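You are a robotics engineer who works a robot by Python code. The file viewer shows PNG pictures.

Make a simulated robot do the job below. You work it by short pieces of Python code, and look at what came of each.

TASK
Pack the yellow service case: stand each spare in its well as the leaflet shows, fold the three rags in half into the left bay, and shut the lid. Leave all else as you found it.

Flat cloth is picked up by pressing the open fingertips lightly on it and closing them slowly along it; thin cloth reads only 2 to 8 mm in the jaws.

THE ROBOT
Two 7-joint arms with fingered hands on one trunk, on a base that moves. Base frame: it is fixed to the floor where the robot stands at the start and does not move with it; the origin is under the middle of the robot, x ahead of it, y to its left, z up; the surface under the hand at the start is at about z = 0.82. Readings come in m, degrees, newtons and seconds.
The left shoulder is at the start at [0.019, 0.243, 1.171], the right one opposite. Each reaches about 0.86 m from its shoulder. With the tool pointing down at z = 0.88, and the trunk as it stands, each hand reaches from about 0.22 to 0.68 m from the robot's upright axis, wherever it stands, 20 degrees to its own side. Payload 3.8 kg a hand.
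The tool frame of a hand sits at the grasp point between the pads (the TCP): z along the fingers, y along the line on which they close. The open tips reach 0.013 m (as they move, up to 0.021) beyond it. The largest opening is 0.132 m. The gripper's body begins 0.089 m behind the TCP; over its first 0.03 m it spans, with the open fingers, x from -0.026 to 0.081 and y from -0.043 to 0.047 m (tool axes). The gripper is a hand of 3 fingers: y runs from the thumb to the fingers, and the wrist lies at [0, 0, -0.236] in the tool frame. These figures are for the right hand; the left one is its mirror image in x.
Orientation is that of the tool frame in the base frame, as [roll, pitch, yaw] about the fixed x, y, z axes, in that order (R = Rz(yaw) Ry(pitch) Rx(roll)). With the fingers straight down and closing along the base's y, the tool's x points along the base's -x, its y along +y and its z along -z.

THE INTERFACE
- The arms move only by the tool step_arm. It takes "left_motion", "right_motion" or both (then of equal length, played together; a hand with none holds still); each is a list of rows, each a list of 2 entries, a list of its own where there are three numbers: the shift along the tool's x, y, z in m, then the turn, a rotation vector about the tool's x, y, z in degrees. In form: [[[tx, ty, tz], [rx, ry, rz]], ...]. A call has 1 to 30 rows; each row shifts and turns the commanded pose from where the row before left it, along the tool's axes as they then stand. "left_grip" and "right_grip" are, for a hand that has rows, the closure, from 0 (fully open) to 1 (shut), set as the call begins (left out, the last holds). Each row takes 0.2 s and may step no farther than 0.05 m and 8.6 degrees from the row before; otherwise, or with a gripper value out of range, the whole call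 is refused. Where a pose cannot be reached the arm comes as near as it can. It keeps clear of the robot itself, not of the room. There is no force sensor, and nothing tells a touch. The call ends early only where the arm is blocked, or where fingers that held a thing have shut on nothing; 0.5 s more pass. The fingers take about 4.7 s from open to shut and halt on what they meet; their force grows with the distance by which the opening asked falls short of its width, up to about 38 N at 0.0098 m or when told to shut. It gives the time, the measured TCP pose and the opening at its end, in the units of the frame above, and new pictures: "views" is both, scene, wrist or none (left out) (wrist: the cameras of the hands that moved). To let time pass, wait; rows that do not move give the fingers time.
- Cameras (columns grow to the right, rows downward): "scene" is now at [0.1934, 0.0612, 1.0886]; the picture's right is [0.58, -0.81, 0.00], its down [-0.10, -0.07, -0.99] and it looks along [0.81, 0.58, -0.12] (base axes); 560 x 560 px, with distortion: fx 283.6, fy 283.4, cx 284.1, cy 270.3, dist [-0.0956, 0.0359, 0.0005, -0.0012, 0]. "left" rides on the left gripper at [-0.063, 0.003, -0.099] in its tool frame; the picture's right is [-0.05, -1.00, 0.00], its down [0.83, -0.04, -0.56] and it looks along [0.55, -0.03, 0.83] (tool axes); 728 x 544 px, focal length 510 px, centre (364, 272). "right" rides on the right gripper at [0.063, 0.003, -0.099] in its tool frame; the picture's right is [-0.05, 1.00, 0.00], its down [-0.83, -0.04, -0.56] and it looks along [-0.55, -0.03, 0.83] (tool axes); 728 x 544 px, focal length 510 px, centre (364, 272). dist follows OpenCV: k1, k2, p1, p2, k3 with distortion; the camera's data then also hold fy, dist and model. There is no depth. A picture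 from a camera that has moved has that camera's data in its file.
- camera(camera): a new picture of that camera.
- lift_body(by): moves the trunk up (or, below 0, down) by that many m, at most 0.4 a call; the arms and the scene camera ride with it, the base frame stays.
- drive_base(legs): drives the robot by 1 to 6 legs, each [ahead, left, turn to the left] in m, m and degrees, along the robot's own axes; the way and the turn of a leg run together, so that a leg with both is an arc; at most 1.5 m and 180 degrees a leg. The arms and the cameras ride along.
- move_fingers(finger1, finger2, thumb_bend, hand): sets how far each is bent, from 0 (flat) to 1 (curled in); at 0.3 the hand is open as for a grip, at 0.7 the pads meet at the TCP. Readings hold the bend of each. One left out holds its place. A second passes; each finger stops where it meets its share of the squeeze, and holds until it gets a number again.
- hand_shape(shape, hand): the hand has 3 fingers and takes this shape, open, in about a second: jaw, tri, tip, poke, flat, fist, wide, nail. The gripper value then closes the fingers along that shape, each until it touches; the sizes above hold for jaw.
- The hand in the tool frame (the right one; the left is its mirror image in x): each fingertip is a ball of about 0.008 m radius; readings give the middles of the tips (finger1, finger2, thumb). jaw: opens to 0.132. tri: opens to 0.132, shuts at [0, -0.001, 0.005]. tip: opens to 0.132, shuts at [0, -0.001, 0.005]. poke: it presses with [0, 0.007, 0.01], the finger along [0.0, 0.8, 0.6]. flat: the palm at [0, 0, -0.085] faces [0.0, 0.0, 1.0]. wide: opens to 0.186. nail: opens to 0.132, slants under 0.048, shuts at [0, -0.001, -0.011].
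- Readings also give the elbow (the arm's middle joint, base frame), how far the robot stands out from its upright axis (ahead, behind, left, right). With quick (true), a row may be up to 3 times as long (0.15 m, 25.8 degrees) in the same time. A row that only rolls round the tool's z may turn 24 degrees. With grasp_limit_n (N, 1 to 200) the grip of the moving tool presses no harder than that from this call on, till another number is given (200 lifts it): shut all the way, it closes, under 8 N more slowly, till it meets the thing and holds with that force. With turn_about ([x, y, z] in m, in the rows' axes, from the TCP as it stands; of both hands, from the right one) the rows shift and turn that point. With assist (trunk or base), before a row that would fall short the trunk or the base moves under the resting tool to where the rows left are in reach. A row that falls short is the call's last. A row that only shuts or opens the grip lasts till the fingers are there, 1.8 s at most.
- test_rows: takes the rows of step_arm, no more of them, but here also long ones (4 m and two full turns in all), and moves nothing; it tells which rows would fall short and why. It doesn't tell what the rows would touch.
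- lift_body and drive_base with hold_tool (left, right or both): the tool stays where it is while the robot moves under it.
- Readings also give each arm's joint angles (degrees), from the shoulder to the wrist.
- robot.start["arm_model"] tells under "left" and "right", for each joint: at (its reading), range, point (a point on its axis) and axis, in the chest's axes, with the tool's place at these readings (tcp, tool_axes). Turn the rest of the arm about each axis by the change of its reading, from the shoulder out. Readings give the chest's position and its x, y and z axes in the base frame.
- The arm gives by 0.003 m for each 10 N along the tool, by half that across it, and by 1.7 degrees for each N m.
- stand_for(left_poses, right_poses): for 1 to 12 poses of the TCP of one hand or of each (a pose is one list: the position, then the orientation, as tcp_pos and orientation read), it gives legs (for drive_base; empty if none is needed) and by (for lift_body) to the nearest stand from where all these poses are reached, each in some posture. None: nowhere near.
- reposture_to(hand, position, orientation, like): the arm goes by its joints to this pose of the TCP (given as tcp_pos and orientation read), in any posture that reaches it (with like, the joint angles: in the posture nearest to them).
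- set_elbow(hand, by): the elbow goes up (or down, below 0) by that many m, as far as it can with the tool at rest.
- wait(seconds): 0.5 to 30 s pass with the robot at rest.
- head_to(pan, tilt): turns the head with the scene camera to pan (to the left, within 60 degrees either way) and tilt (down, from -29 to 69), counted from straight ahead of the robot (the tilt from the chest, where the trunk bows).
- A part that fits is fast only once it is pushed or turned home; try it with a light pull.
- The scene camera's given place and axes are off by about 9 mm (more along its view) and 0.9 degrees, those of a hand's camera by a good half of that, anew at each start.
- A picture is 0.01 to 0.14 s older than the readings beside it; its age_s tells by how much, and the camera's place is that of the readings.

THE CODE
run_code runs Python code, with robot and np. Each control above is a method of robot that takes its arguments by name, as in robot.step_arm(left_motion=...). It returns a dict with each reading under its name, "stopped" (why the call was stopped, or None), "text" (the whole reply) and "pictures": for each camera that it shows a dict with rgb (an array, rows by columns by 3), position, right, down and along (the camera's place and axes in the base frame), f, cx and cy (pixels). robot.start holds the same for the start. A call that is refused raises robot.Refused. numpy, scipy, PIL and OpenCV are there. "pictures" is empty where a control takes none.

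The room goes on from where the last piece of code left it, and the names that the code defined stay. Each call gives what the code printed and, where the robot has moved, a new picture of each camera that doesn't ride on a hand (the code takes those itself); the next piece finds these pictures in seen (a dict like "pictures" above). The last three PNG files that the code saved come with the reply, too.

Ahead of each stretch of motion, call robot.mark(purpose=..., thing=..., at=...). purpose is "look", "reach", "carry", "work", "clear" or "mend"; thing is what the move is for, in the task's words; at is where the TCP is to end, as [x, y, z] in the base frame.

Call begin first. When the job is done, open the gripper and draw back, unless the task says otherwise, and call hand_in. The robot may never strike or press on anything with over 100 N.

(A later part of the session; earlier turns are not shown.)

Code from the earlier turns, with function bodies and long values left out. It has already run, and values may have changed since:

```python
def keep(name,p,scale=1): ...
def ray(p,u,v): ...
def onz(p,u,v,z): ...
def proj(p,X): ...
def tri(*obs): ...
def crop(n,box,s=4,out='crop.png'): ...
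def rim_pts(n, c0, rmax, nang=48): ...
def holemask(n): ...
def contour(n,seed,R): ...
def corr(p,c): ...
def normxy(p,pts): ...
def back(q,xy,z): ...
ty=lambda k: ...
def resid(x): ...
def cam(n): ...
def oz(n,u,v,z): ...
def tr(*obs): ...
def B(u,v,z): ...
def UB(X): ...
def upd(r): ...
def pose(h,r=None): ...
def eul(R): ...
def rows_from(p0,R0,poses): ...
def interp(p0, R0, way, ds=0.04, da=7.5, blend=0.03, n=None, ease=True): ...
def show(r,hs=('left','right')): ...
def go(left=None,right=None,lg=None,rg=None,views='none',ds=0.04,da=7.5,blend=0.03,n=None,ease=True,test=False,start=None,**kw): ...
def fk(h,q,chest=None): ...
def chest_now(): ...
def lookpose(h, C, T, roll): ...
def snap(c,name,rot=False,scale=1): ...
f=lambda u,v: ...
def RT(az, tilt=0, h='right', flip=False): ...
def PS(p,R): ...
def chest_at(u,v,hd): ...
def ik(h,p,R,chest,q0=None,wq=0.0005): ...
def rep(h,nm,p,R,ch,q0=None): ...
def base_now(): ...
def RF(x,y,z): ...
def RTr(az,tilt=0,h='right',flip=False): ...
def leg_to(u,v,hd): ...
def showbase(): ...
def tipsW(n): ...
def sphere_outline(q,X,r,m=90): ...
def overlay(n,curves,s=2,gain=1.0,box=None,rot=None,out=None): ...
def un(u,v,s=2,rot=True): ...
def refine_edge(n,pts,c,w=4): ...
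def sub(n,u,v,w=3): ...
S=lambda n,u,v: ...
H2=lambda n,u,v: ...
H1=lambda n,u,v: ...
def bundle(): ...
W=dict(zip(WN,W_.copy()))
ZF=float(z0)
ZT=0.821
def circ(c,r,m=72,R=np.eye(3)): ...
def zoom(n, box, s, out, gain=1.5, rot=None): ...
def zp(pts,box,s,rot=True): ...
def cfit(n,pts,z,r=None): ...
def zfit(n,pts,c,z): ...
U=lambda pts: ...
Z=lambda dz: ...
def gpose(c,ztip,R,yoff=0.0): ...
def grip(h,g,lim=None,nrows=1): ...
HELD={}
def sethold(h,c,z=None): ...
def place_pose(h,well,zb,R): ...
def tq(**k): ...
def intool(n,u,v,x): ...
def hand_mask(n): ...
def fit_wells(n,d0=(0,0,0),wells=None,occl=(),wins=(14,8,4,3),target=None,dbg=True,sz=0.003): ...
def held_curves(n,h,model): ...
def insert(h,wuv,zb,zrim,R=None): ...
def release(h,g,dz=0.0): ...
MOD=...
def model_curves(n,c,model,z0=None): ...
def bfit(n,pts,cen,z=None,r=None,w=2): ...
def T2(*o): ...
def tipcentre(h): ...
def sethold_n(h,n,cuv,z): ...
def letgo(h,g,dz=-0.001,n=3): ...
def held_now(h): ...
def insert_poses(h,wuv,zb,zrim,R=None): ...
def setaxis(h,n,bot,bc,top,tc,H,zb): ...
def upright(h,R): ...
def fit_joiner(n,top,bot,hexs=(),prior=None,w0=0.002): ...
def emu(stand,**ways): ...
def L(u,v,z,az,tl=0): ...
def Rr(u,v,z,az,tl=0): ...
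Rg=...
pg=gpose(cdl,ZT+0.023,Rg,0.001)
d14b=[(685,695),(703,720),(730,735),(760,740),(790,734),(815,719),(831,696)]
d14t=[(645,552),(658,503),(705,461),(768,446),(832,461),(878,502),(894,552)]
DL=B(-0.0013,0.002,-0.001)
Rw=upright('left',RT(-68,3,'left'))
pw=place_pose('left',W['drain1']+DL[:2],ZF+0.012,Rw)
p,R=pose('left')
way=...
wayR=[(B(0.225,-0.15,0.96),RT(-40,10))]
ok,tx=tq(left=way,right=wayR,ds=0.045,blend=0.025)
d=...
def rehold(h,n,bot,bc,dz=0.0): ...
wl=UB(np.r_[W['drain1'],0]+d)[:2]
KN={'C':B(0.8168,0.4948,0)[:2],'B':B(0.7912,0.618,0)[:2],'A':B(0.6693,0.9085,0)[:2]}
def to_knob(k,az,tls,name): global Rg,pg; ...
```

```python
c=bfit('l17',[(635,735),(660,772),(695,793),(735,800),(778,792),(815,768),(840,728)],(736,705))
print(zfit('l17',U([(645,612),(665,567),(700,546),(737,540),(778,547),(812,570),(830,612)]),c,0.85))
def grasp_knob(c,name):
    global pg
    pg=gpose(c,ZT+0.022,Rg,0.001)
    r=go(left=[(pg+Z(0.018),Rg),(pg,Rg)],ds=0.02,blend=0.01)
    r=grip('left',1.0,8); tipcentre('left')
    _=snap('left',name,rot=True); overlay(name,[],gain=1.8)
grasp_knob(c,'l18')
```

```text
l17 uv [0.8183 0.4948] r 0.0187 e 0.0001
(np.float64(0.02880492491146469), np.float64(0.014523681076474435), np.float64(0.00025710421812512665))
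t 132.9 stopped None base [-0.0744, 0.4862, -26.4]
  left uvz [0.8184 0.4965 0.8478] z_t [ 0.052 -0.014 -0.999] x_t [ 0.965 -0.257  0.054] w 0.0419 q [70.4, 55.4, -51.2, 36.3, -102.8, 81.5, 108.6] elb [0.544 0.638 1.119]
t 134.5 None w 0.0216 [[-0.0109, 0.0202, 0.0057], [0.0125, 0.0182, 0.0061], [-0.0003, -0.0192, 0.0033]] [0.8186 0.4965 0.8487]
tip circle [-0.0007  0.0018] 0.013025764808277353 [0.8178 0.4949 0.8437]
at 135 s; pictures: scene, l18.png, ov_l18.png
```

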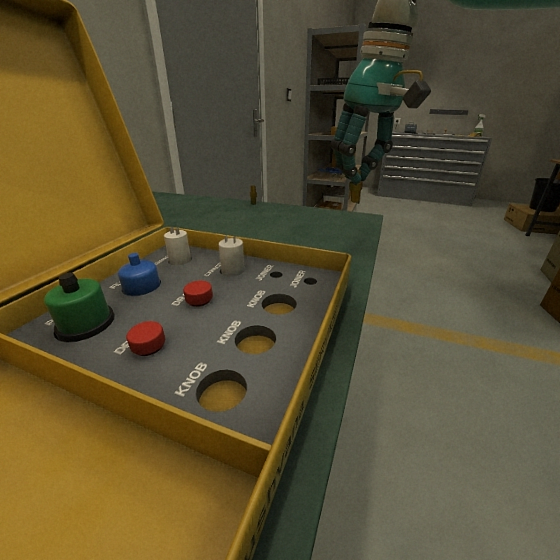

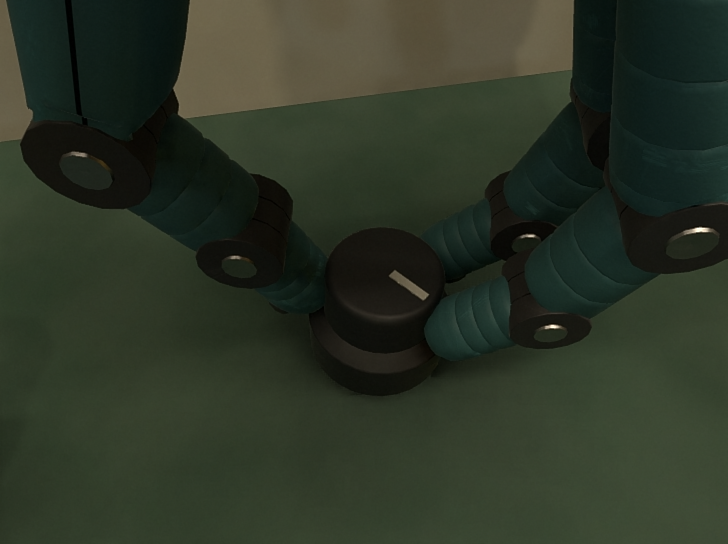

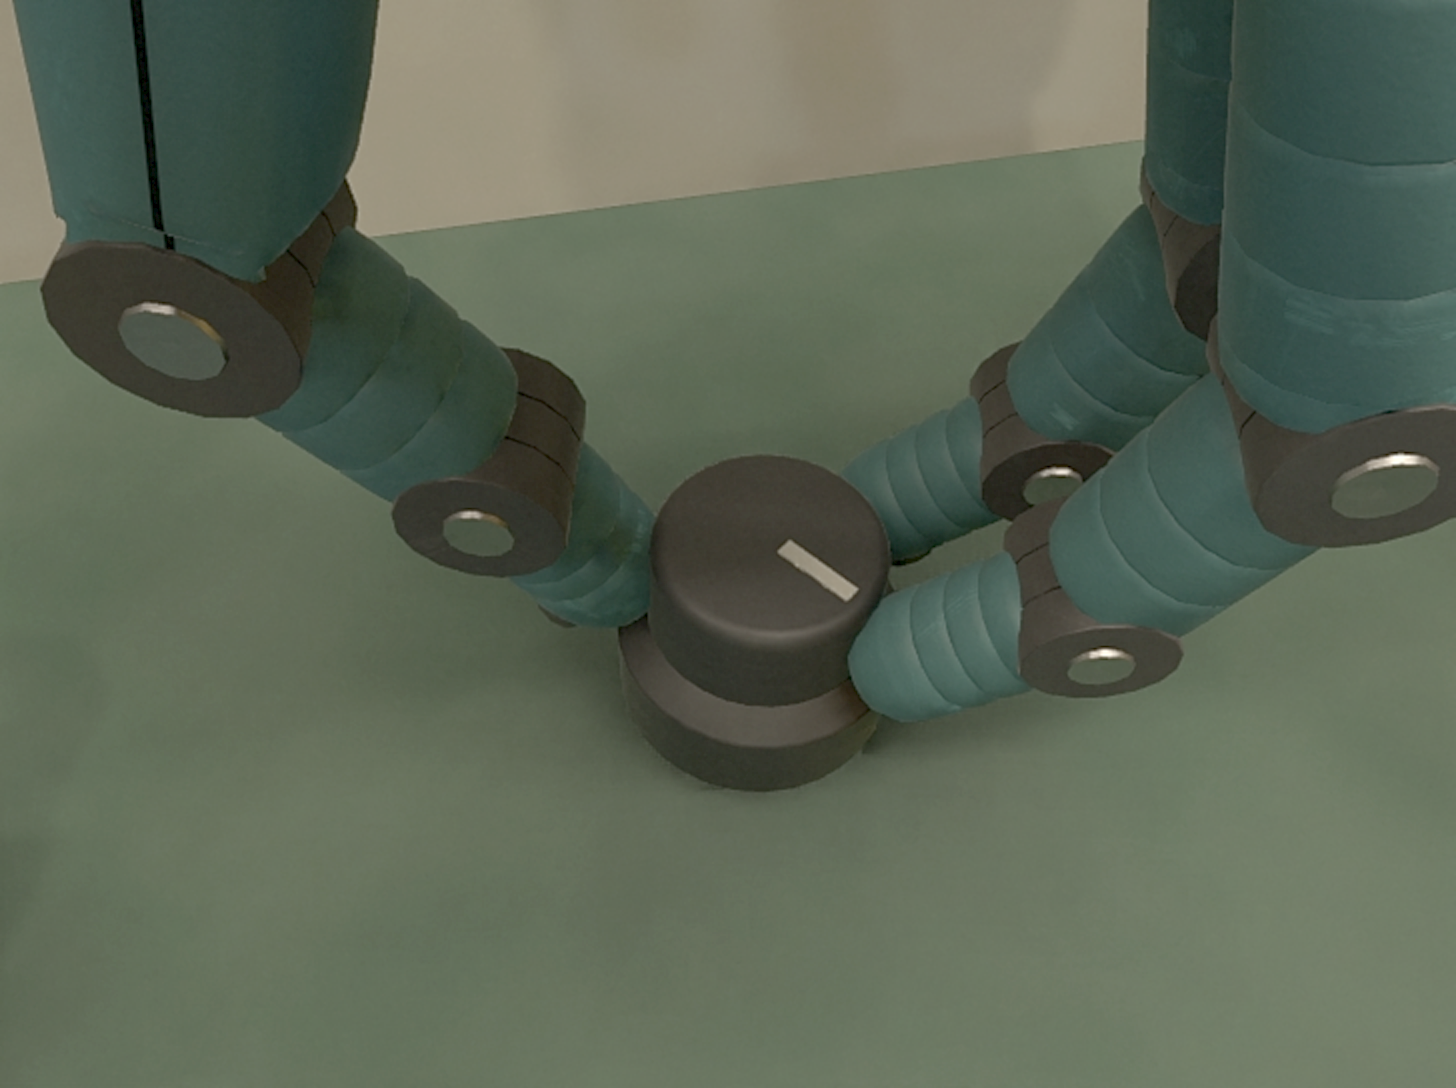

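```python
DL=B(-0.0012,0.002,-0.0025)
def carry_knob(k,well,name,az=-80):
    global d
    Rw=upright('left',RT(az,3,'left')); pw=place_pose('left',W[well]+DL[:2],ZF+0.011,Rw)
    p,R=pose('left'); mid={'C':(0.58,0.58),'B':(0.58,0.60),'A':(0.54,0.68)}[k]
    way=[(p+B(-0.012,0,0.06),R),(B(mid[0],mid[1],0.925),RT(-45,0,'left')),(B(0.44,0.48,0.925),RT(-70,0,'left')),(B(0.35,0.31,0.925),Rw),(pw+Z(0.04),Rw),(pw,Rw)]
    ok,tx=tq(left=way,ds=0.045,blend=0.025); print(tx)
    if not ok: return
    robot.mark(purpose='carry',thing='knob',at=place_pose('left',W[well],0.829,Rw).tolist())
    r=go(left=way,ds=0.045,blend=0.025)
    _=snap('left',name,rot=True)
    d,cv=fit_wells(name,d0=DL,wells=[well,'join1','join2'],occl=[[(610,440),(900,440),(890,720),(850,770),(762,798),(680,777),(622,720)],[(850,330),(1456,0),(1456,550),(900,730)]],target=well)
    _=overlay(name,cv+held_curves(name,'left',MOD['knob']),gain=1.8)
kb=[(634,720),(665,760),(710,783),(762,791),(810,782),(850,758),(875,727)]; kt=[(651,545),(668,500),(712,465),(768,455),(825,466),(868,500),(888,548)]
MOD['knob']=[(0,.0186),(.012,.0186),(.0288,.0145)]
setaxis('left','l18',kb,(758,680),kt,(769,548),0.0288,ZT)
carry_knob('C','knob3','l19')
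```

```text
l18 uv [0.8191 0.4964] r 0.0193 e 0.0001
l18 uv [0.8187 0.4955] r 0.0144 e 0.0002
{'o': array([-0.001 , -0.    ,  0.0277]), 'a': array([ 0.0505,  0.0361, -0.9981])} lean 2.1
every row is in reach
t 139.4 stopped None base [-0.0744, 0.4862, -26.4]
  left uvz [0.2698 0.073  0.8804] z_t [-0.025 -0.058 -0.998] x_t [ 0.172 -0.984  0.052] w 0.0216 q [90.7, 0.2, -64.9, 59.0, -107.9, 88.6, 124.2] elb [0.372 0.369 1.114]
l19 shift uvz mm [-0.2  2.1 -0.2] {'knob3': 19, 'join1': 46}
held bottom [0.269  0.0724 0.8527] lean 0.1
at 139 s; pictures: scene, l19.png, ov_l19.png
```

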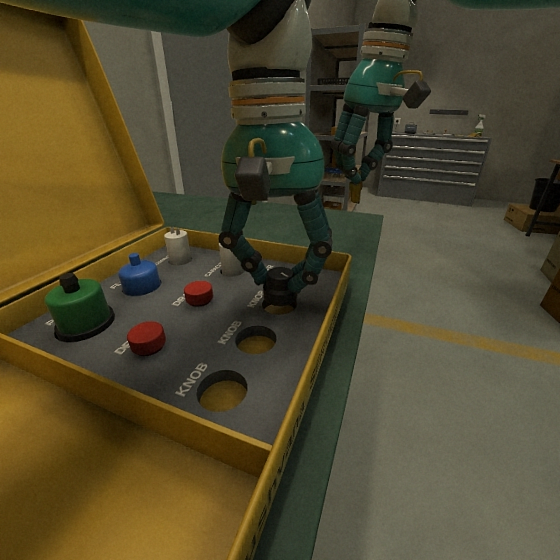

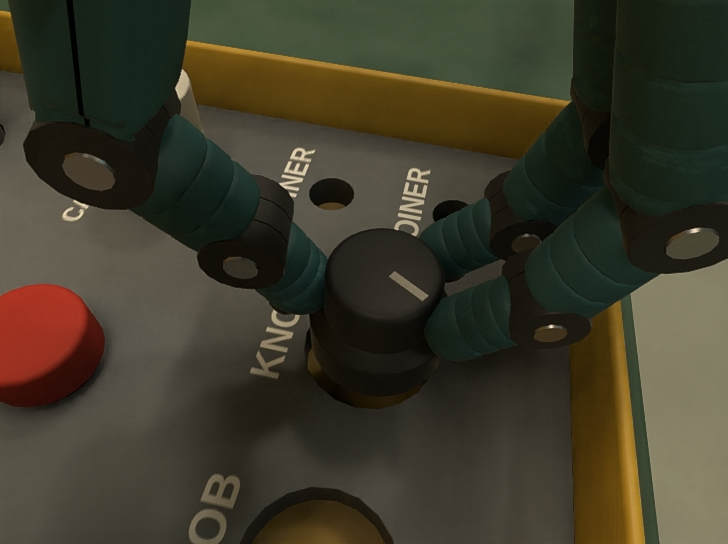

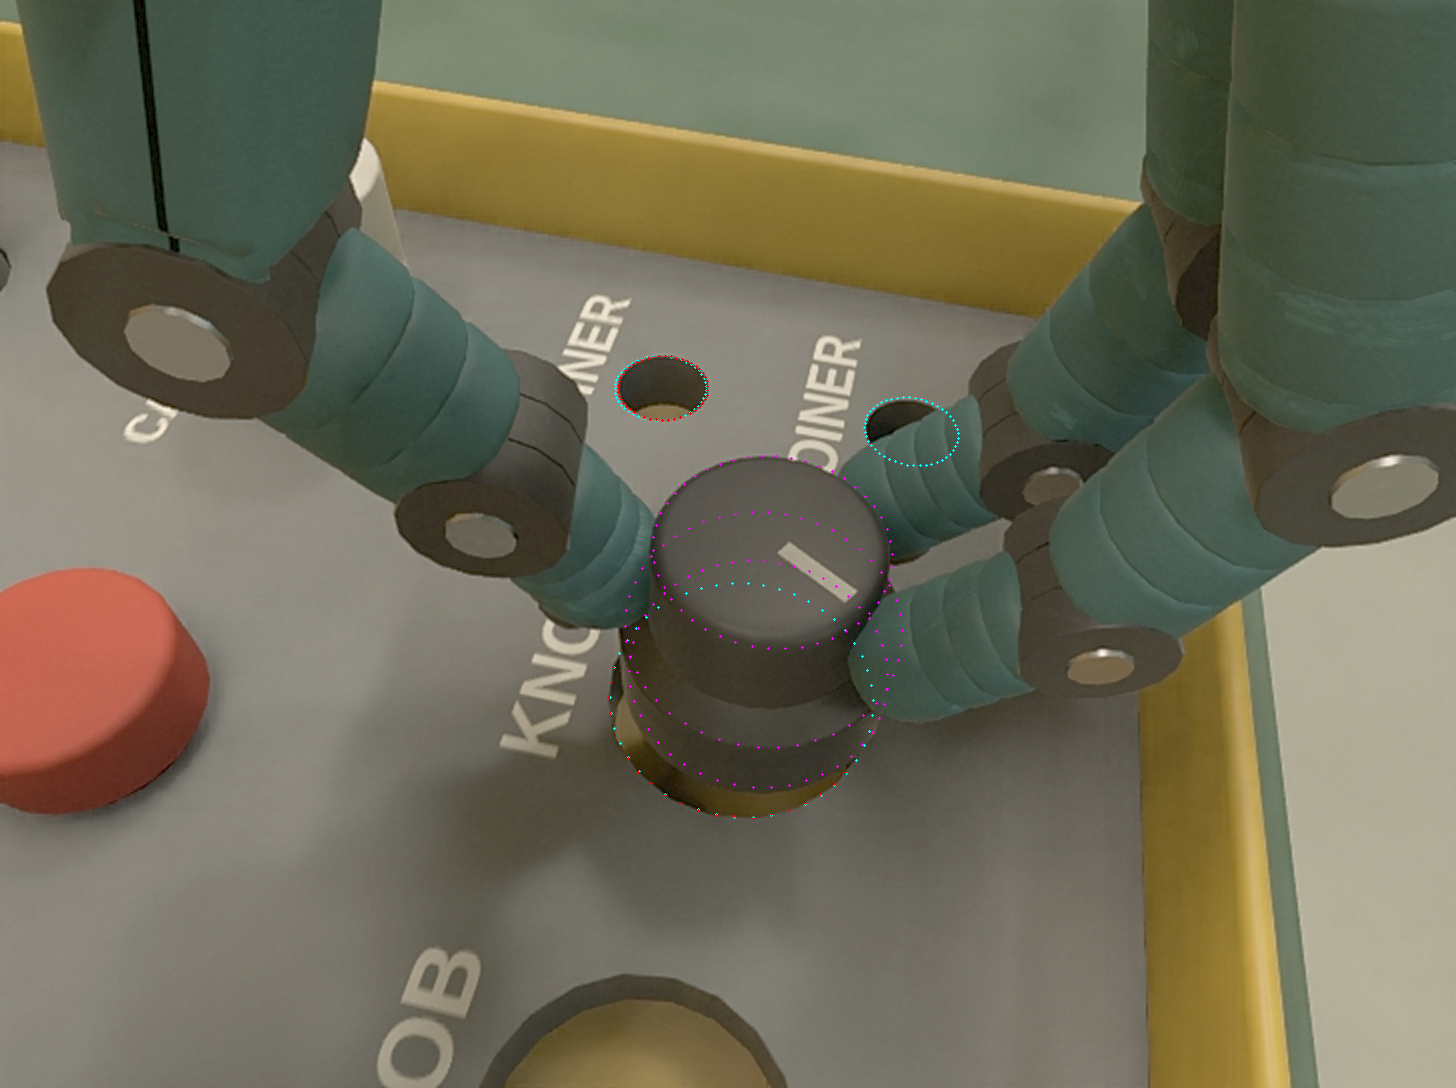

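```python
def rehold(h,n,bot,bc,dz=0.0,r=None):
    zb=held_now(h)[2]+dz; bfit(n,bot,bc,zb); c=bfit(n,bot,bc,zb,r=r); p,R=pose(h); HELD[h]['o']=R.T@(np.r_[c,zb]-p)
rehold('left','l19',[(642,732),(665,760),(710,784),(762,792),(810,783),(850,758),(870,733)],(758,680),0,0.0188)
wl=UB(np.r_[W['knob3'],0]+d)[:2]; print(wl)
r=insert('left',wl,ZF+d[2]-0.0105,ZF+d[2])
_=snap('left','l20',rot=True); overlay('l20',[],gain=1.8);
```

```text
l19 uv [0.2693 0.0726] r 0.0193 e 0.0001
l19 uv [0.2692 0.0732] r 0.0188 e 0.0002
[0.2712 0.0712]
t 140.7 stopped None base [-0.0744, 0.4862, -26.4]
  left uvz [0.2712 0.0707 0.8585] z_t [-0.025 -0.059 -0.998] x_t [ 0.173 -0.983  0.054] w 0.0216 q [89.2, -0.8, -66.3, 56.7, -108.9, 86.3, 122.9] elb [0.367 0.37  1.104]
want [0.2718 0.0709 0.8591] bottom at [0.2706 0.0709 0.8308]
at 141 s; pictures: scene, l20.png, ov_l20.png
```

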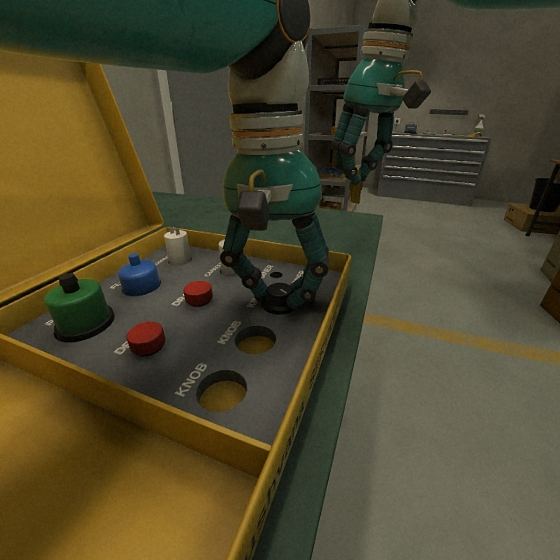

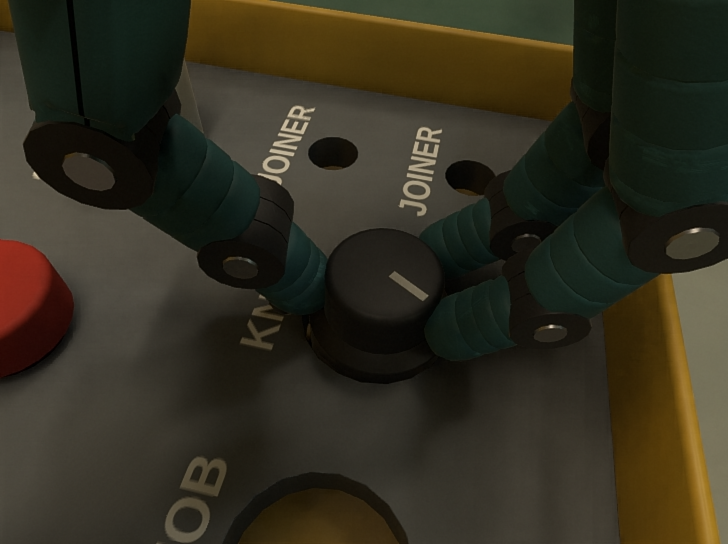

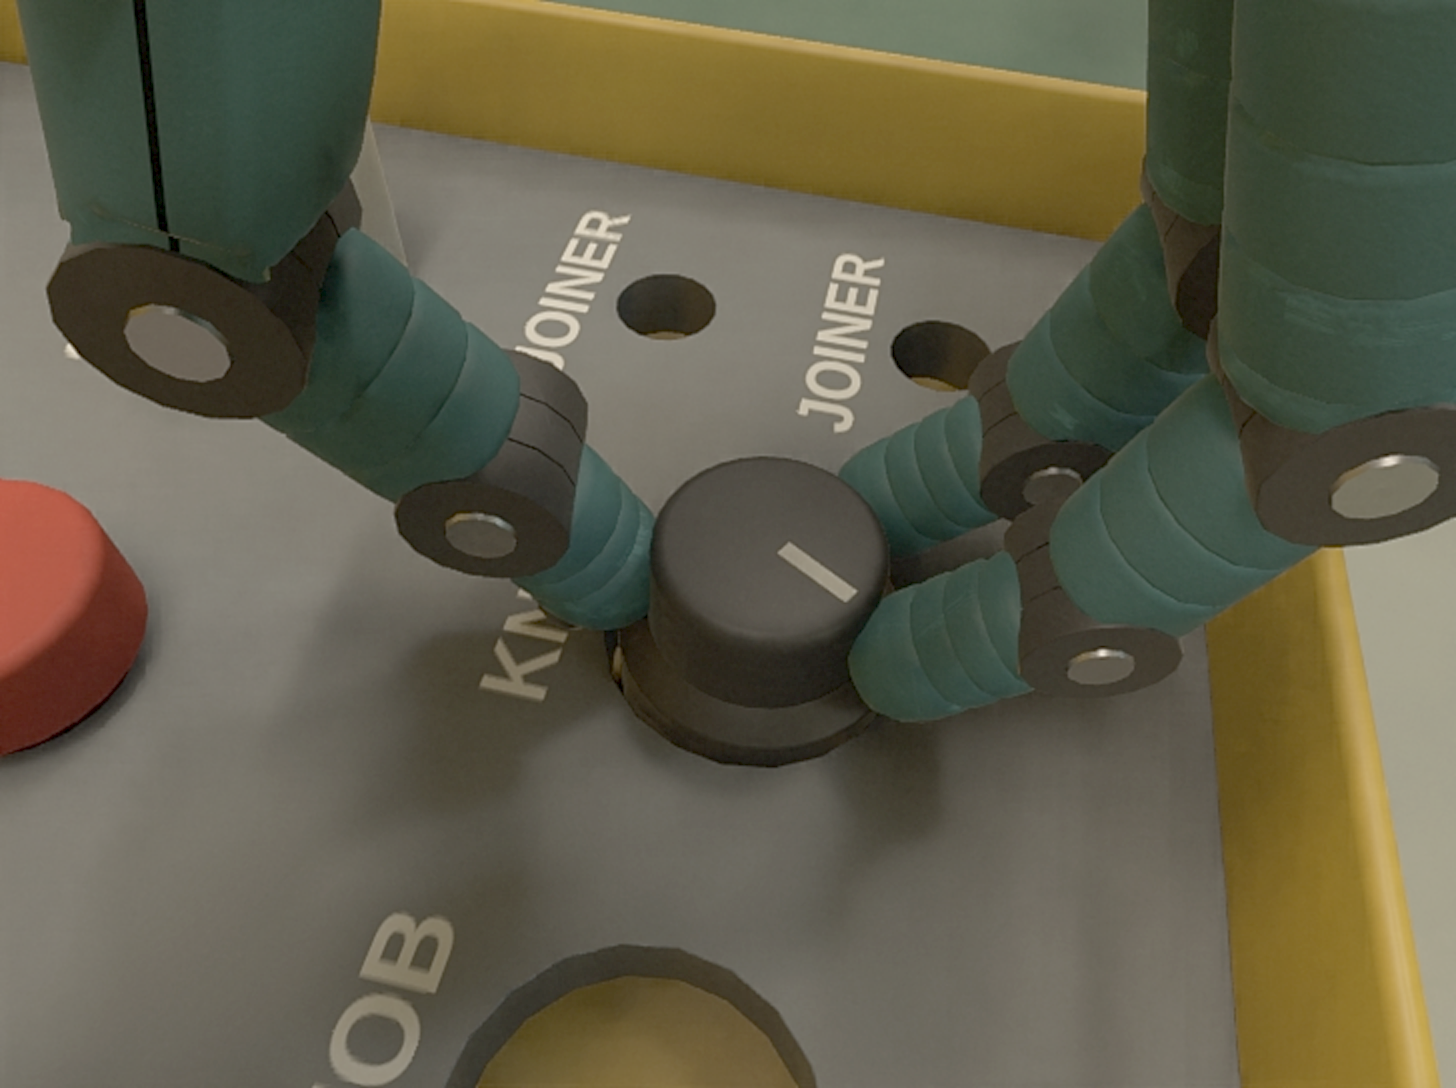

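```python
robot.mark(purpose='clear',thing='knob',at=(pose('left')[0]+Z(0.06)).tolist())
r=grip('left',0.73)
def to_knob(k,az,tls,name):
    global Rg,pg
    p,R=pose('left')
    for tl in tls:
        Rg=RT(az,tl,'left'); pg=gpose(KN[k],ZT+0.0232,Rg,0.001); ph=pg+B(-0.012,0,0.035)
        mid={'B':(0.57,0.58),'A':(0.53,0.68)}[k]
        way=[(p+Z(0.06),R),(B(0.35,0.31,0.925),RT(-78,2,'left')),(B(0.44,0.48,0.925),RT(-68,0,'left')),(B(mid[0],mid[1],0.925),RT(-45,0,'left')),(ph+(B(-0.06,0,0.025) if k!='A' else B(-0.035,-0.06,0.025)),Rg),(ph,Rg)]
        ok,tx=tq(left=way+[(pg+B(0.006,0,0),Rg)],ds=0.045,blend=0.025); print(tl,tx)
        if ok: break
    if not ok: return
    robot.mark(purpose='reach',thing='knob',at=pg.tolist())
    r=go(left=way,ds=0.045,blend=0.025,lg=0.67)
    _=snap('left',name,rot=True); _=overlay(name,model_curves(name,KN[k],MOD['knob'],ZT),gain=1.6)
to_knob('B',-15,(2,5,8),'l21')
```

```text
t 141.9 None w 0.0346 [[-0.0115, 0.0254, 0.0039], [0.0119, 0.025, 0.0057], [-0.0007, -0.0266, 0.0037]] [0.2711 0.0708 0.8587]
2 every row is in reach
t 146.6 stopped None base [-0.0745, 0.4862, -26.4]
  left uvz [0.781  0.6175 0.8845] z_t [ 0.029 -0.012 -1.   ] x_t [ 0.965 -0.259  0.031] w 0.0421 q [56.0, 80.1, -49.3, 65.5, -90.4, 81.2, 113.0] elb [0.522 0.778 1.157]
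at 147 s; pictures: scene, l21.png, ov_l21.png
```

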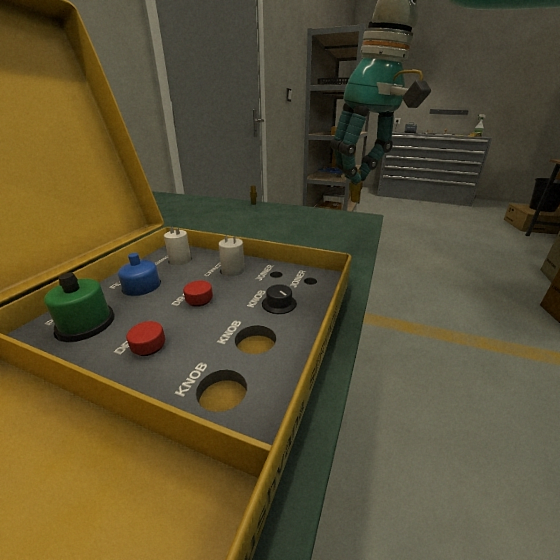

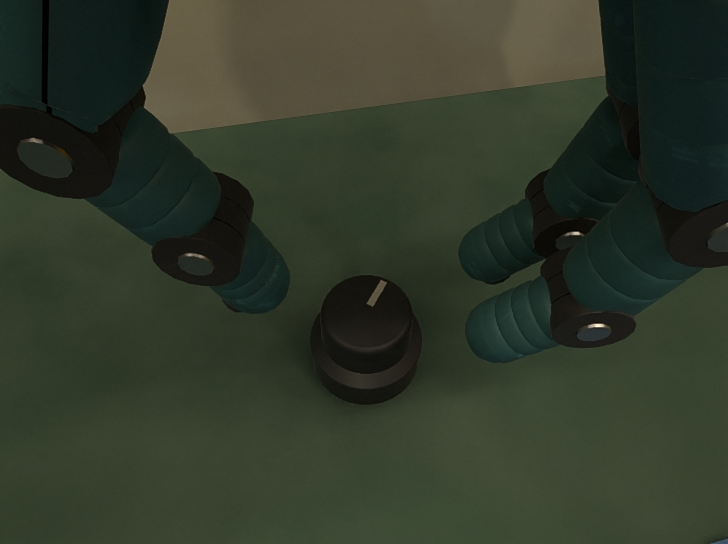

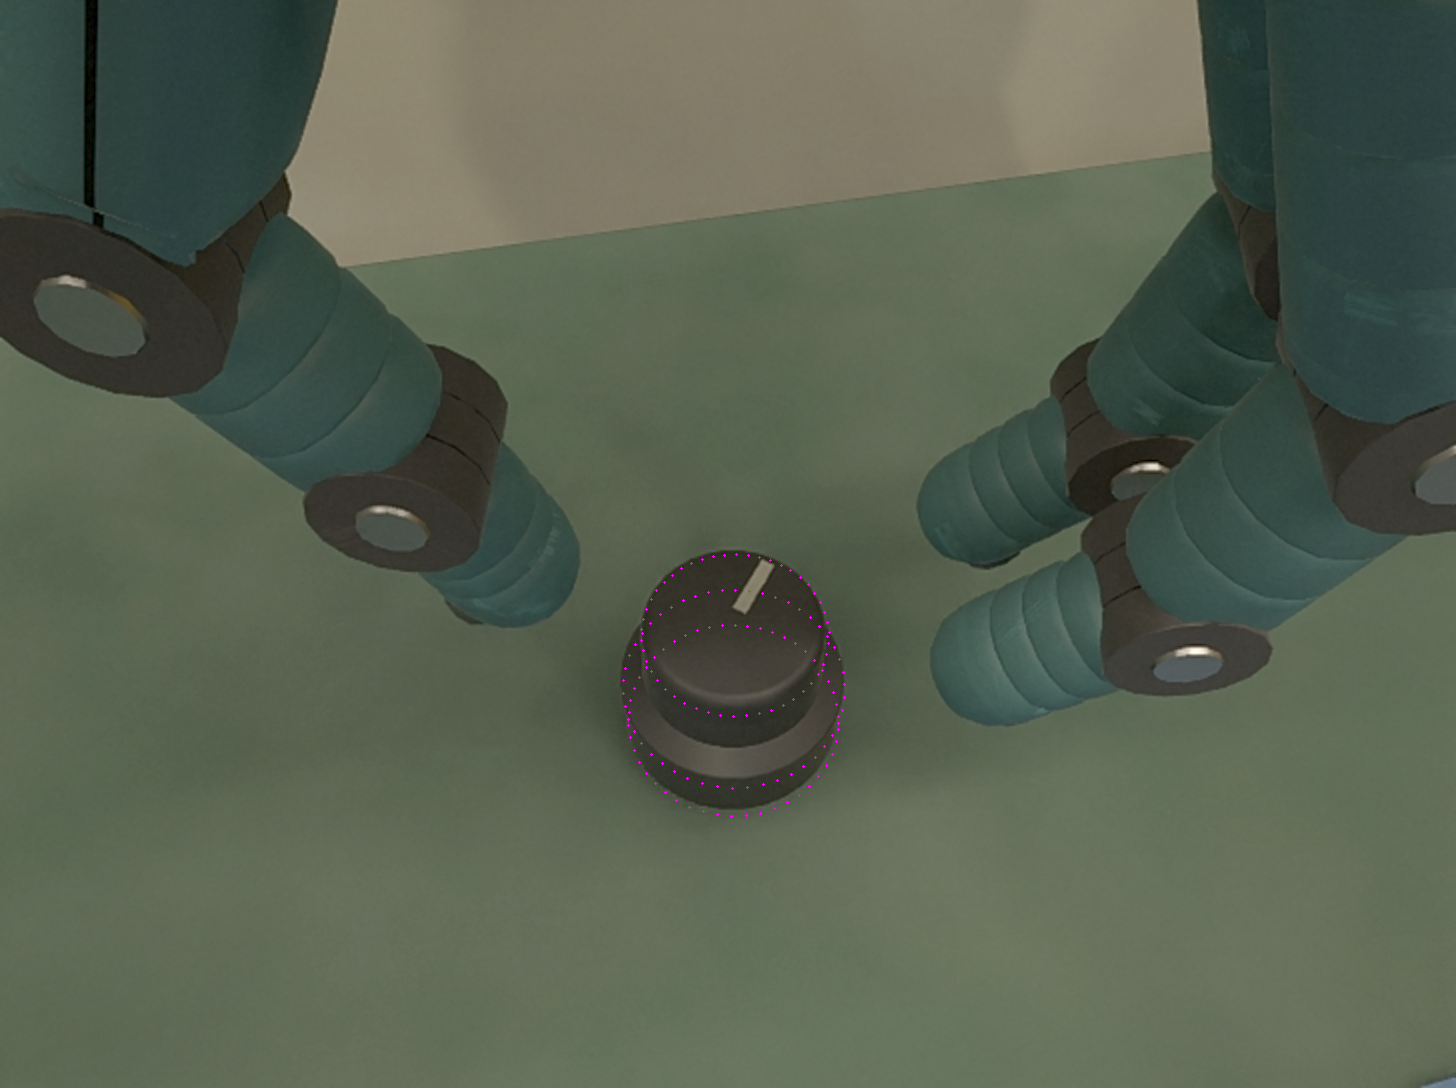

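```python
c=bfit('l21',[(632,744),(657,781),(692,802),(732,809),(775,801),(812,777),(837,737)],(733,714))
def grasp_knob(c,name):
    global pg
    pg=gpose(c,ZT+0.0232,Rg,0.001)
    r=go(left=[(pg+Z(0.018),Rg),(pg,Rg)],ds=0.02,blend=0.01)
    r=grip('left',1.0,8); tipcentre('left')
    _=snap('left',name,rot=True); overlay(name,[],gain=1.8)
grasp_knob(c,'l22')
```

```text
l21 uv [0.7923 0.618 ] r 0.0186 e 0.0001
t 147.5 stopped None base [-0.0744, 0.4862, -26.4]
  left uvz [0.7925 0.6199 0.8484] z_t [ 0.04  -0.007 -0.999] x_t [ 0.965 -0.259  0.04 ] w 0.0421 q [55.1, 76.0, -50.5, 59.7, -92.1, 77.8, 110.1] elb [0.526 0.765 1.138]
t 149.2 None w 0.0208 [[-0.0121, 0.019, 0.005], [0.0126, 0.0174, 0.0067], [0.0001, -0.02, 0.003]] [0.7924 0.6198 0.8486]
tip circle [-0.0009  0.0011] 0.013130485548078625 [0.7915 0.619  0.8436]
at 149 s; pictures: scene, l22.png, ov_l22.png
```

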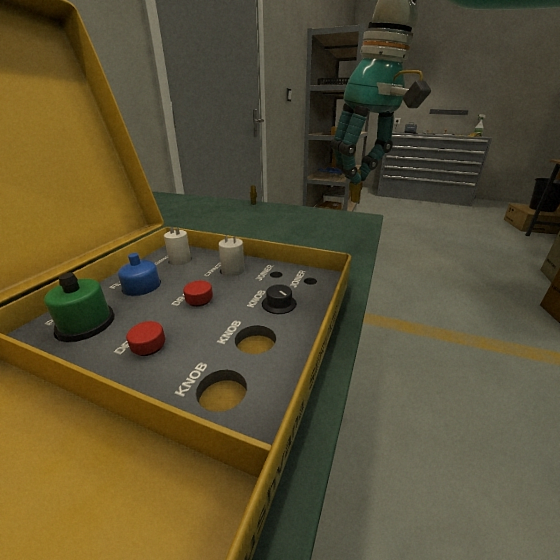

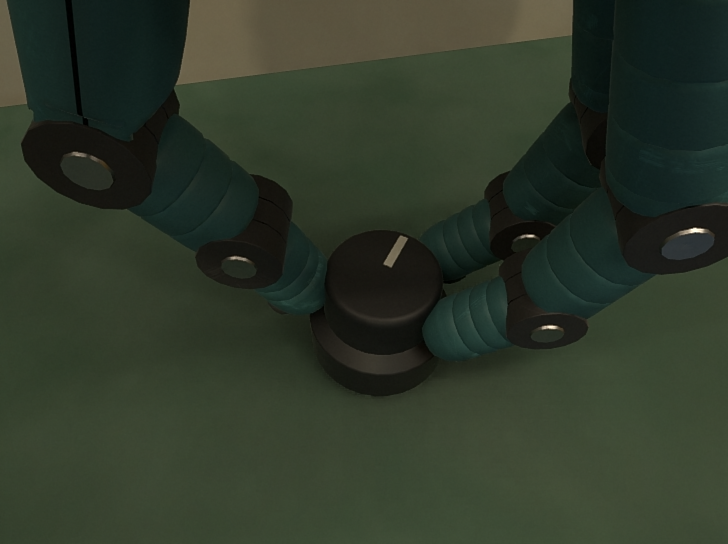

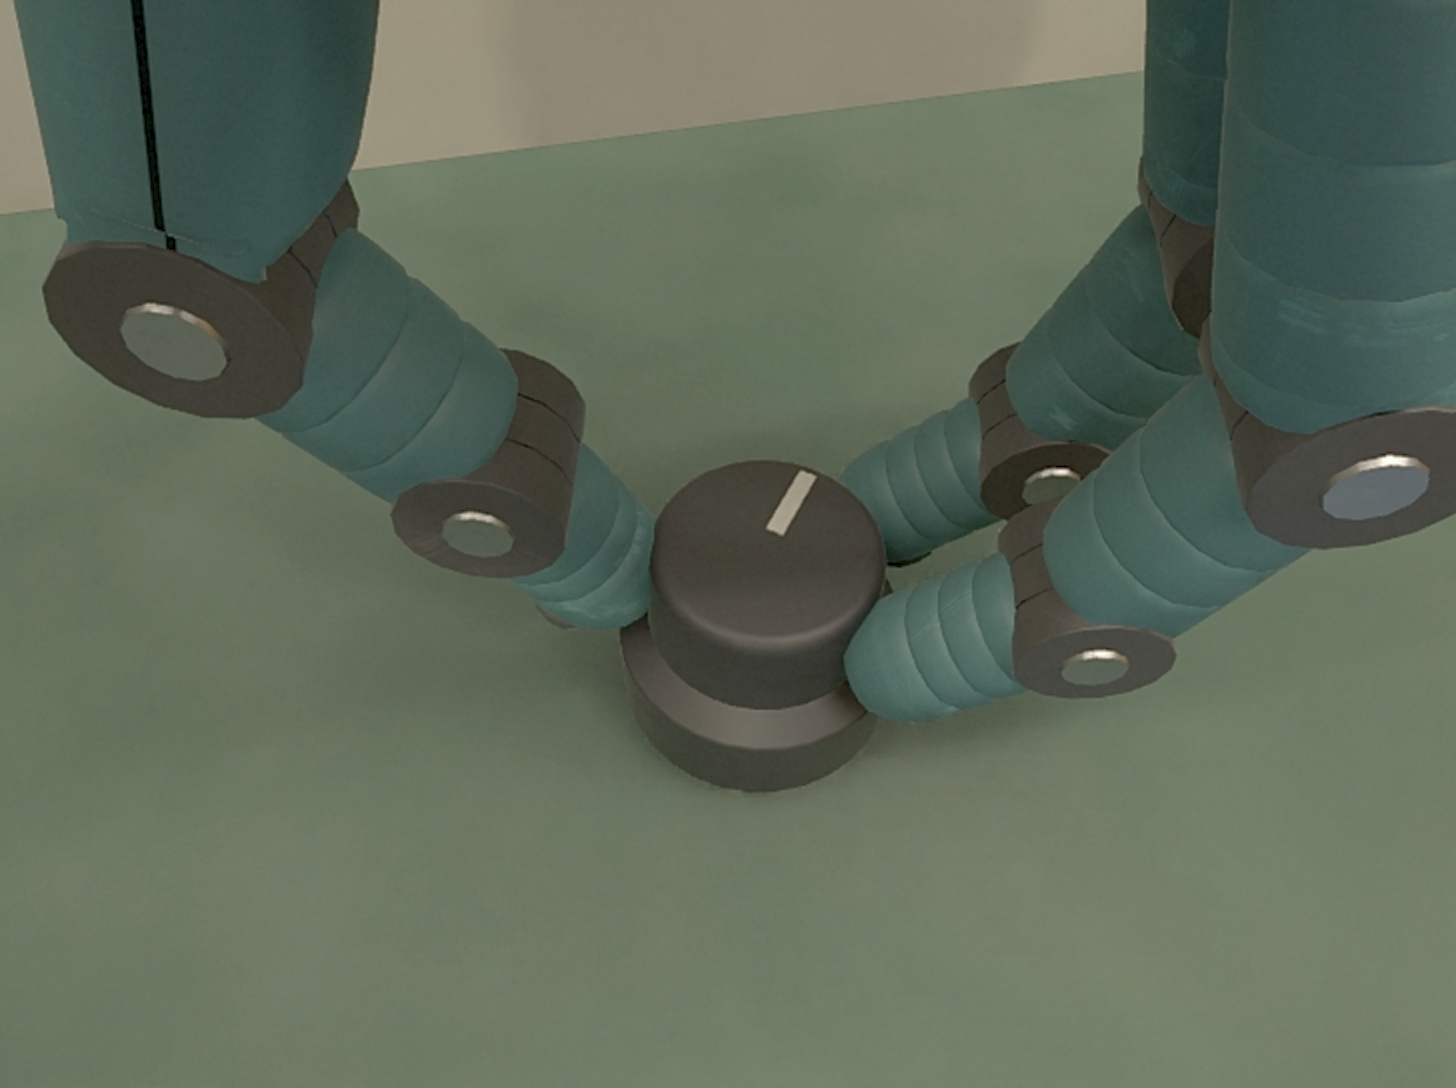

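```python
kb=[(642,732),(665,760),(710,784),(760,792),(808,783),(848,758),(870,731)]; kt=[(651,550),(668,505),(712,470),(768,460),(825,472),(866,505),(886,552)]
setaxis('left','l22',kb,(758,680),kt,(768,552),0.0288,ZT)
DL=B(-0.0005,0.002,-0.0015)
carry_knob('B','knob2','l23')
```

```text
l22 uv [0.7921 0.6196] r 0.0188 e 0.0001
l22 uv [0.7921 0.6191] r 0.0141 e 0.0002
{'o': array([-0.0013,  0.0003,  0.0276]), 'a': array([ 0.0433,  0.0168, -0.9989])} lean 1.2
every row is in reach
t 153.7 stopped None base [-0.0744, 0.4862, -26.4]
  left uvz [0.2703 0.1345 0.8822] z_t [-0.011 -0.046 -0.999] x_t [ 0.175 -0.984  0.044] w 0.0203 q [86.6, 10.3, -66.9, 81.0, -107.6, 92.2, 135.4] elb [0.422 0.404 1.102]
l23 shift uvz mm [-0.4  2.7 -1.2] {'knob2': 22, 'join1': 48, 'join2': 48}
held bottom [0.2694 0.1344 0.8546] lean 0.1
at 154 s; pictures: scene, l23.png, ov_l23.png
```

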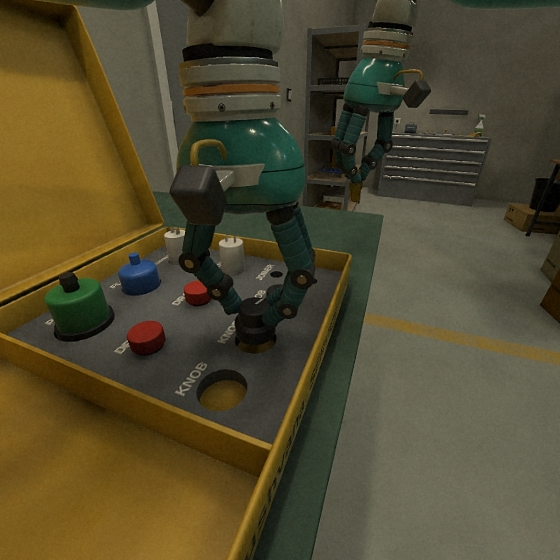

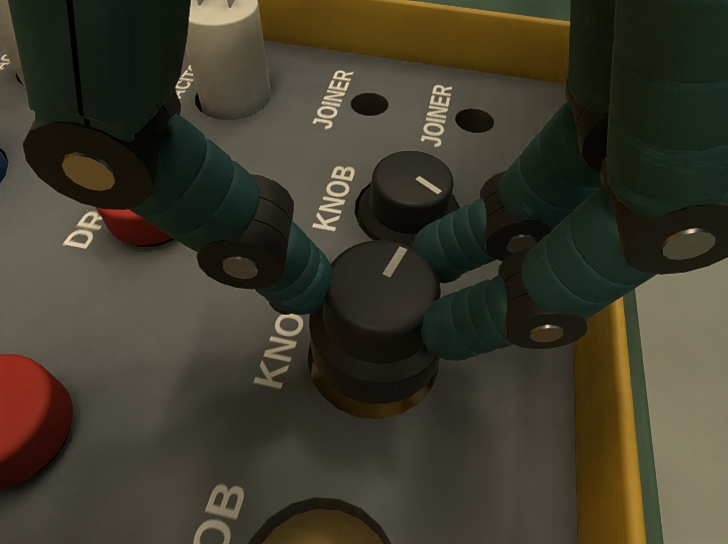

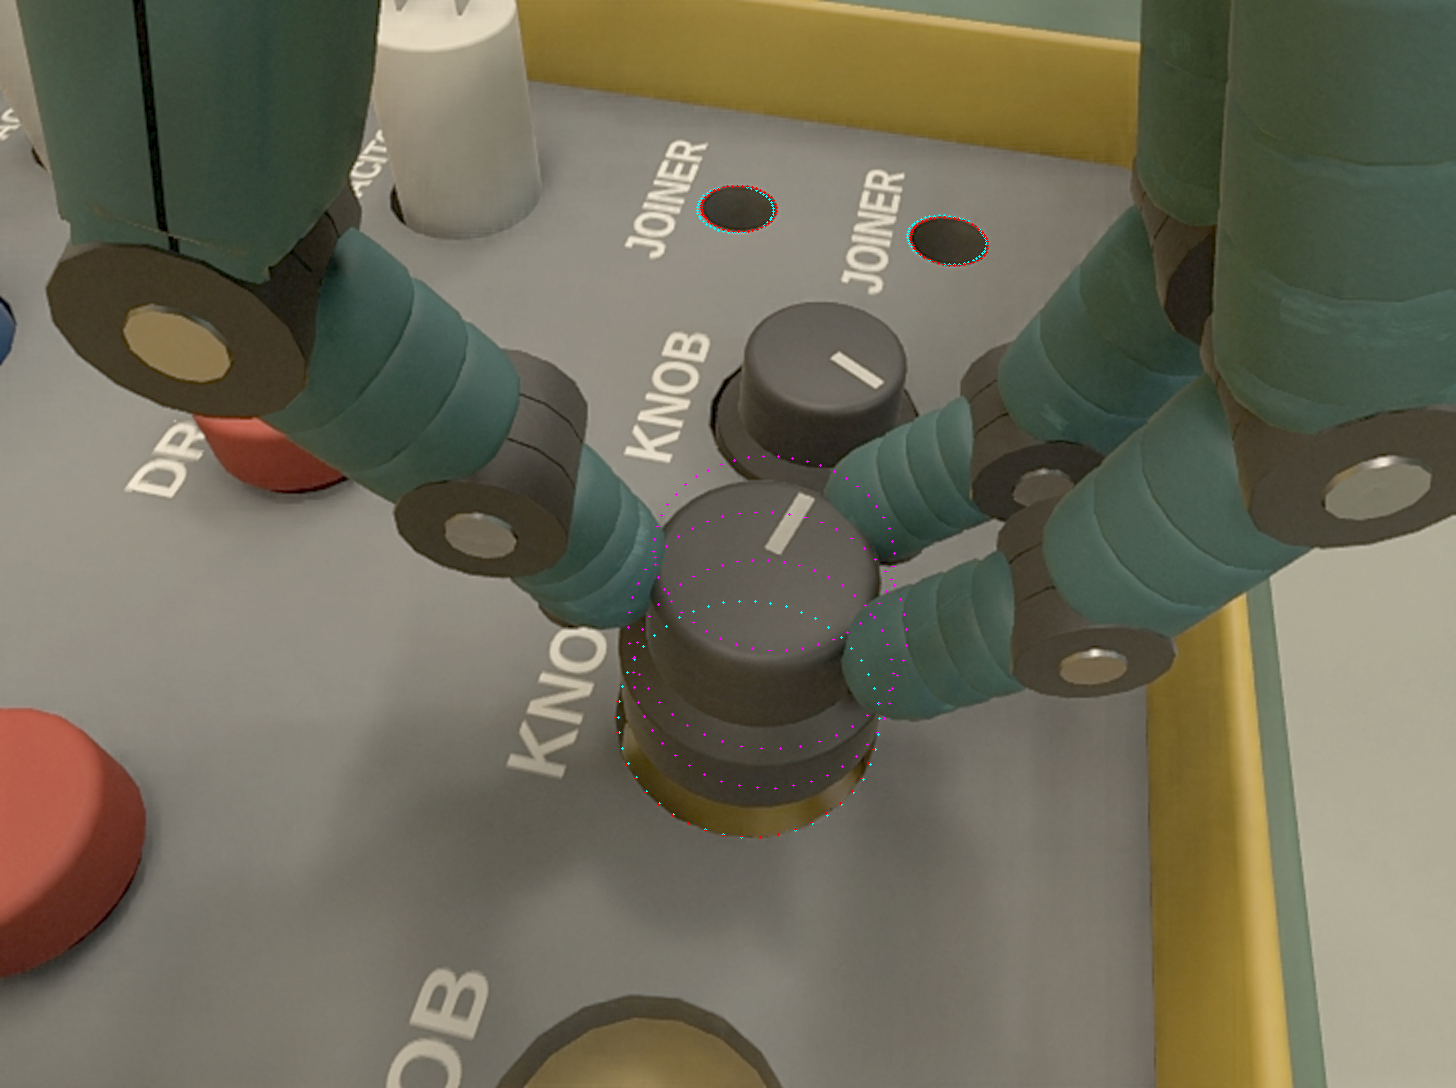

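```python
kt2=[(660,565),(676,523),(716,491),(768,481),(820,491),(858,522),(879,570)]; kb2=[(644,750),(668,777),(712,799),(757,806),(803,798),(842,774),(866,745)]
z0_=held_now('left')[2]
for dz in (-0.002,-0.004,-0.006):
    bfit('l23',kt2,(768,570),z0_+dz+0.0288); bfit('l23',kb2,(755,695),z0_+dz)
```

```text
l23 uv [0.2699 0.1356] r 0.0131 e 0.0005
l23 uv [0.2705 0.1364] r 0.0187 e 0.0
l23 uv [0.27   0.1341] r 0.0134 e 0.0006
l23 uv [0.2706 0.1353] r 0.019 e 0.0
l23 uv [0.2702 0.1327] r 0.0136 e 0.0006
l23 uv [0.2707 0.1342] r 0.0193 e 0.0
at 154 s; pictures: none, as the robot has not moved
```

```python
rehold('left','l23',kb2,(755,695),-0.0045,0.0189)
wl=UB(np.r_[W['knob2'],0]+d)[:2]; print(wl)
p0,R0=pose('left'); p2=place_pose('left',B(wl[0],wl[1],0)[:2],ZF+d[2]-0.0115,R0)
ps=[(p2*[1,1,0]+Z(p0[2]+(p2[2]-p0[2])*t),R0) for t in (0.2,0.45,0.75,1)]
r=upd(robot.step_arm(left_motion=rows_from(p0,R0,ps))); show(r,('left',))
_=snap('left','l24',rot=True); overlay('l24',[],gain=1.8);
```

```text
l23 uv [0.2706 0.1351] r 0.0191 e 0.0
l23 uv [0.2706 0.1353] r 0.0189 e 0.0001
[0.271  0.1348]
t 154.7 stopped None base [-0.0744, 0.4862, -26.4]
  left uvz [0.2715 0.1341 0.8613] z_t [-0.011 -0.048 -0.999] x_t [ 0.177 -0.983  0.045] w 0.0203 q [85.0, 9.8, -68.4, 79.9, -109.0, 90.2, 134.7] elb [0.42  0.406 1.092]
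at 155 s; pictures: scene, l24.png, ov_l24.png
```

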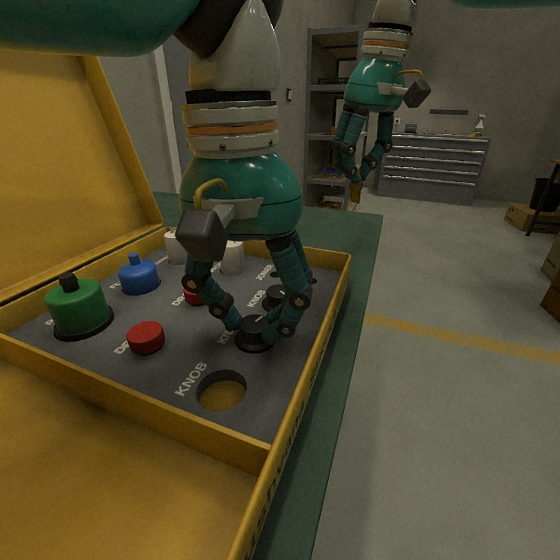

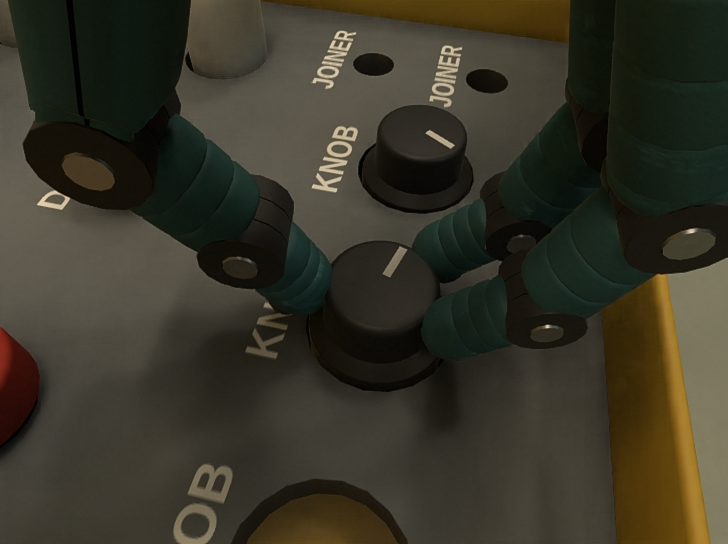

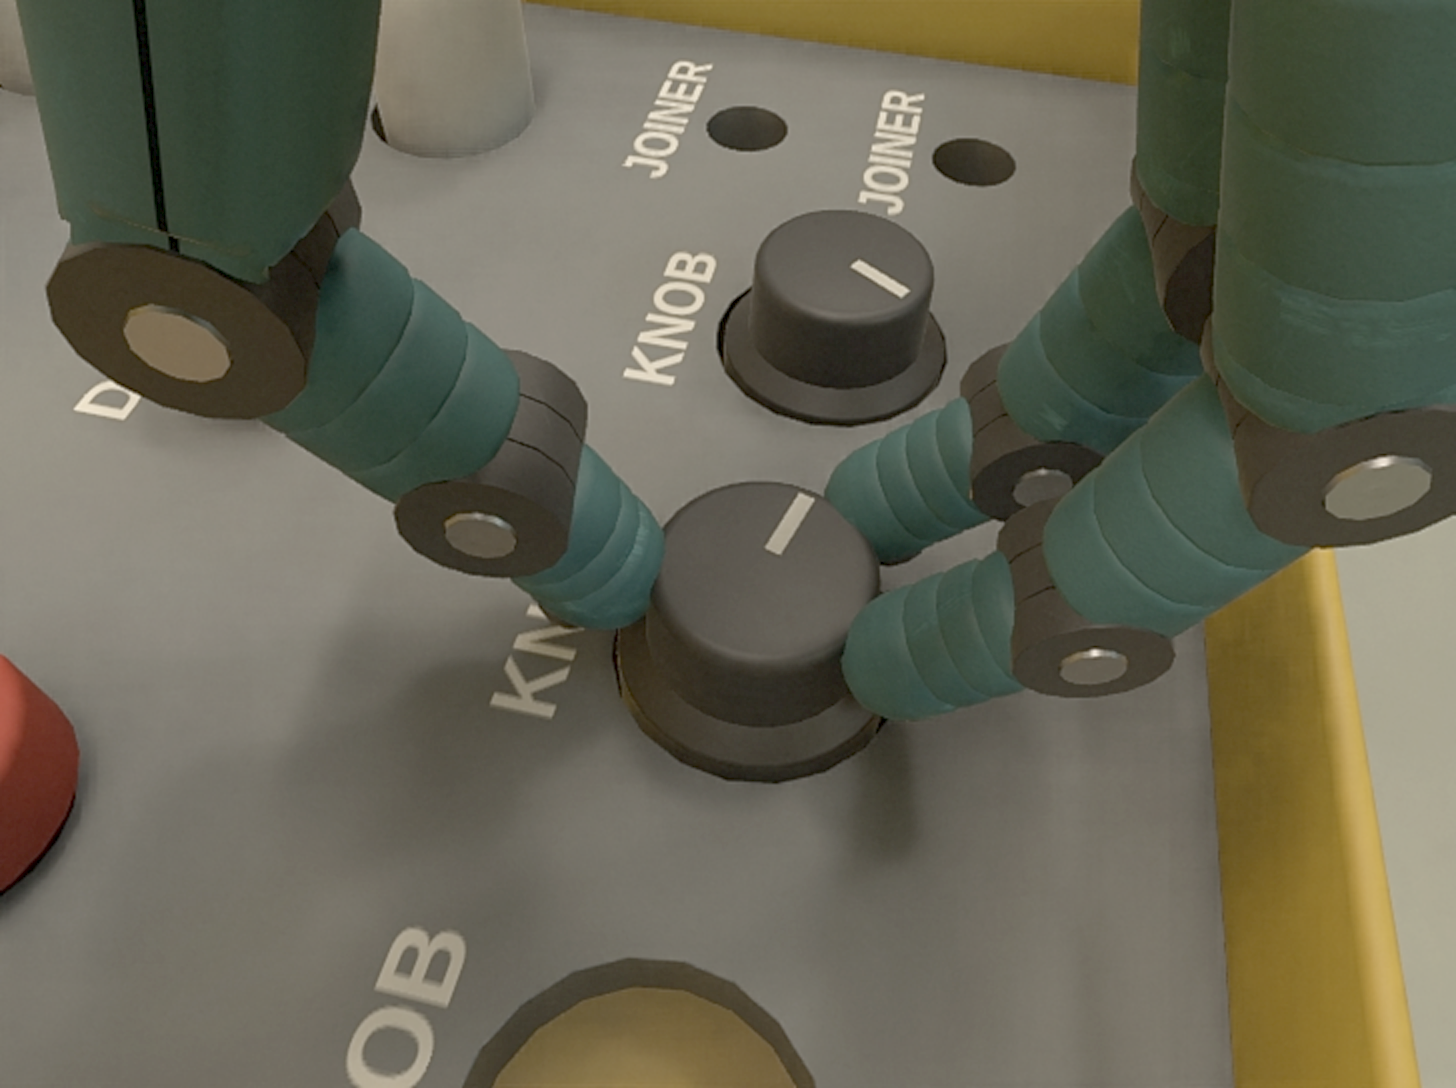

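```python
robot.mark(purpose='clear',thing='knob',at=(pose('left')[0]+Z(0.06)).tolist())
r=grip('left',0.73)
to_knob('A',5,(0,3),'l25')
```

```text
t 155.9 None w 0.0348 [[-0.0124, 0.0245, 0.0052], [0.0117, 0.0262, 0.005], [0.0, -0.0266, 0.0041]] [0.2713 0.1342 0.8617]
0 every row is in reach
t 161.2 stopped None base [-0.0745, 0.4862, -26.4]
  left uvz [0.6603 0.9072 0.8861] z_t [ 0.002  0.002 -1.   ] x_t [0.997 0.078 0.002] w 0.0432 q [35.7, 118.6, -79.8, 82.2, -44.5, 49.9, 93.8] elb [0.419 0.883 1.297]
at 161 s; pictures: scene, l25.png, ov_l25.png
```

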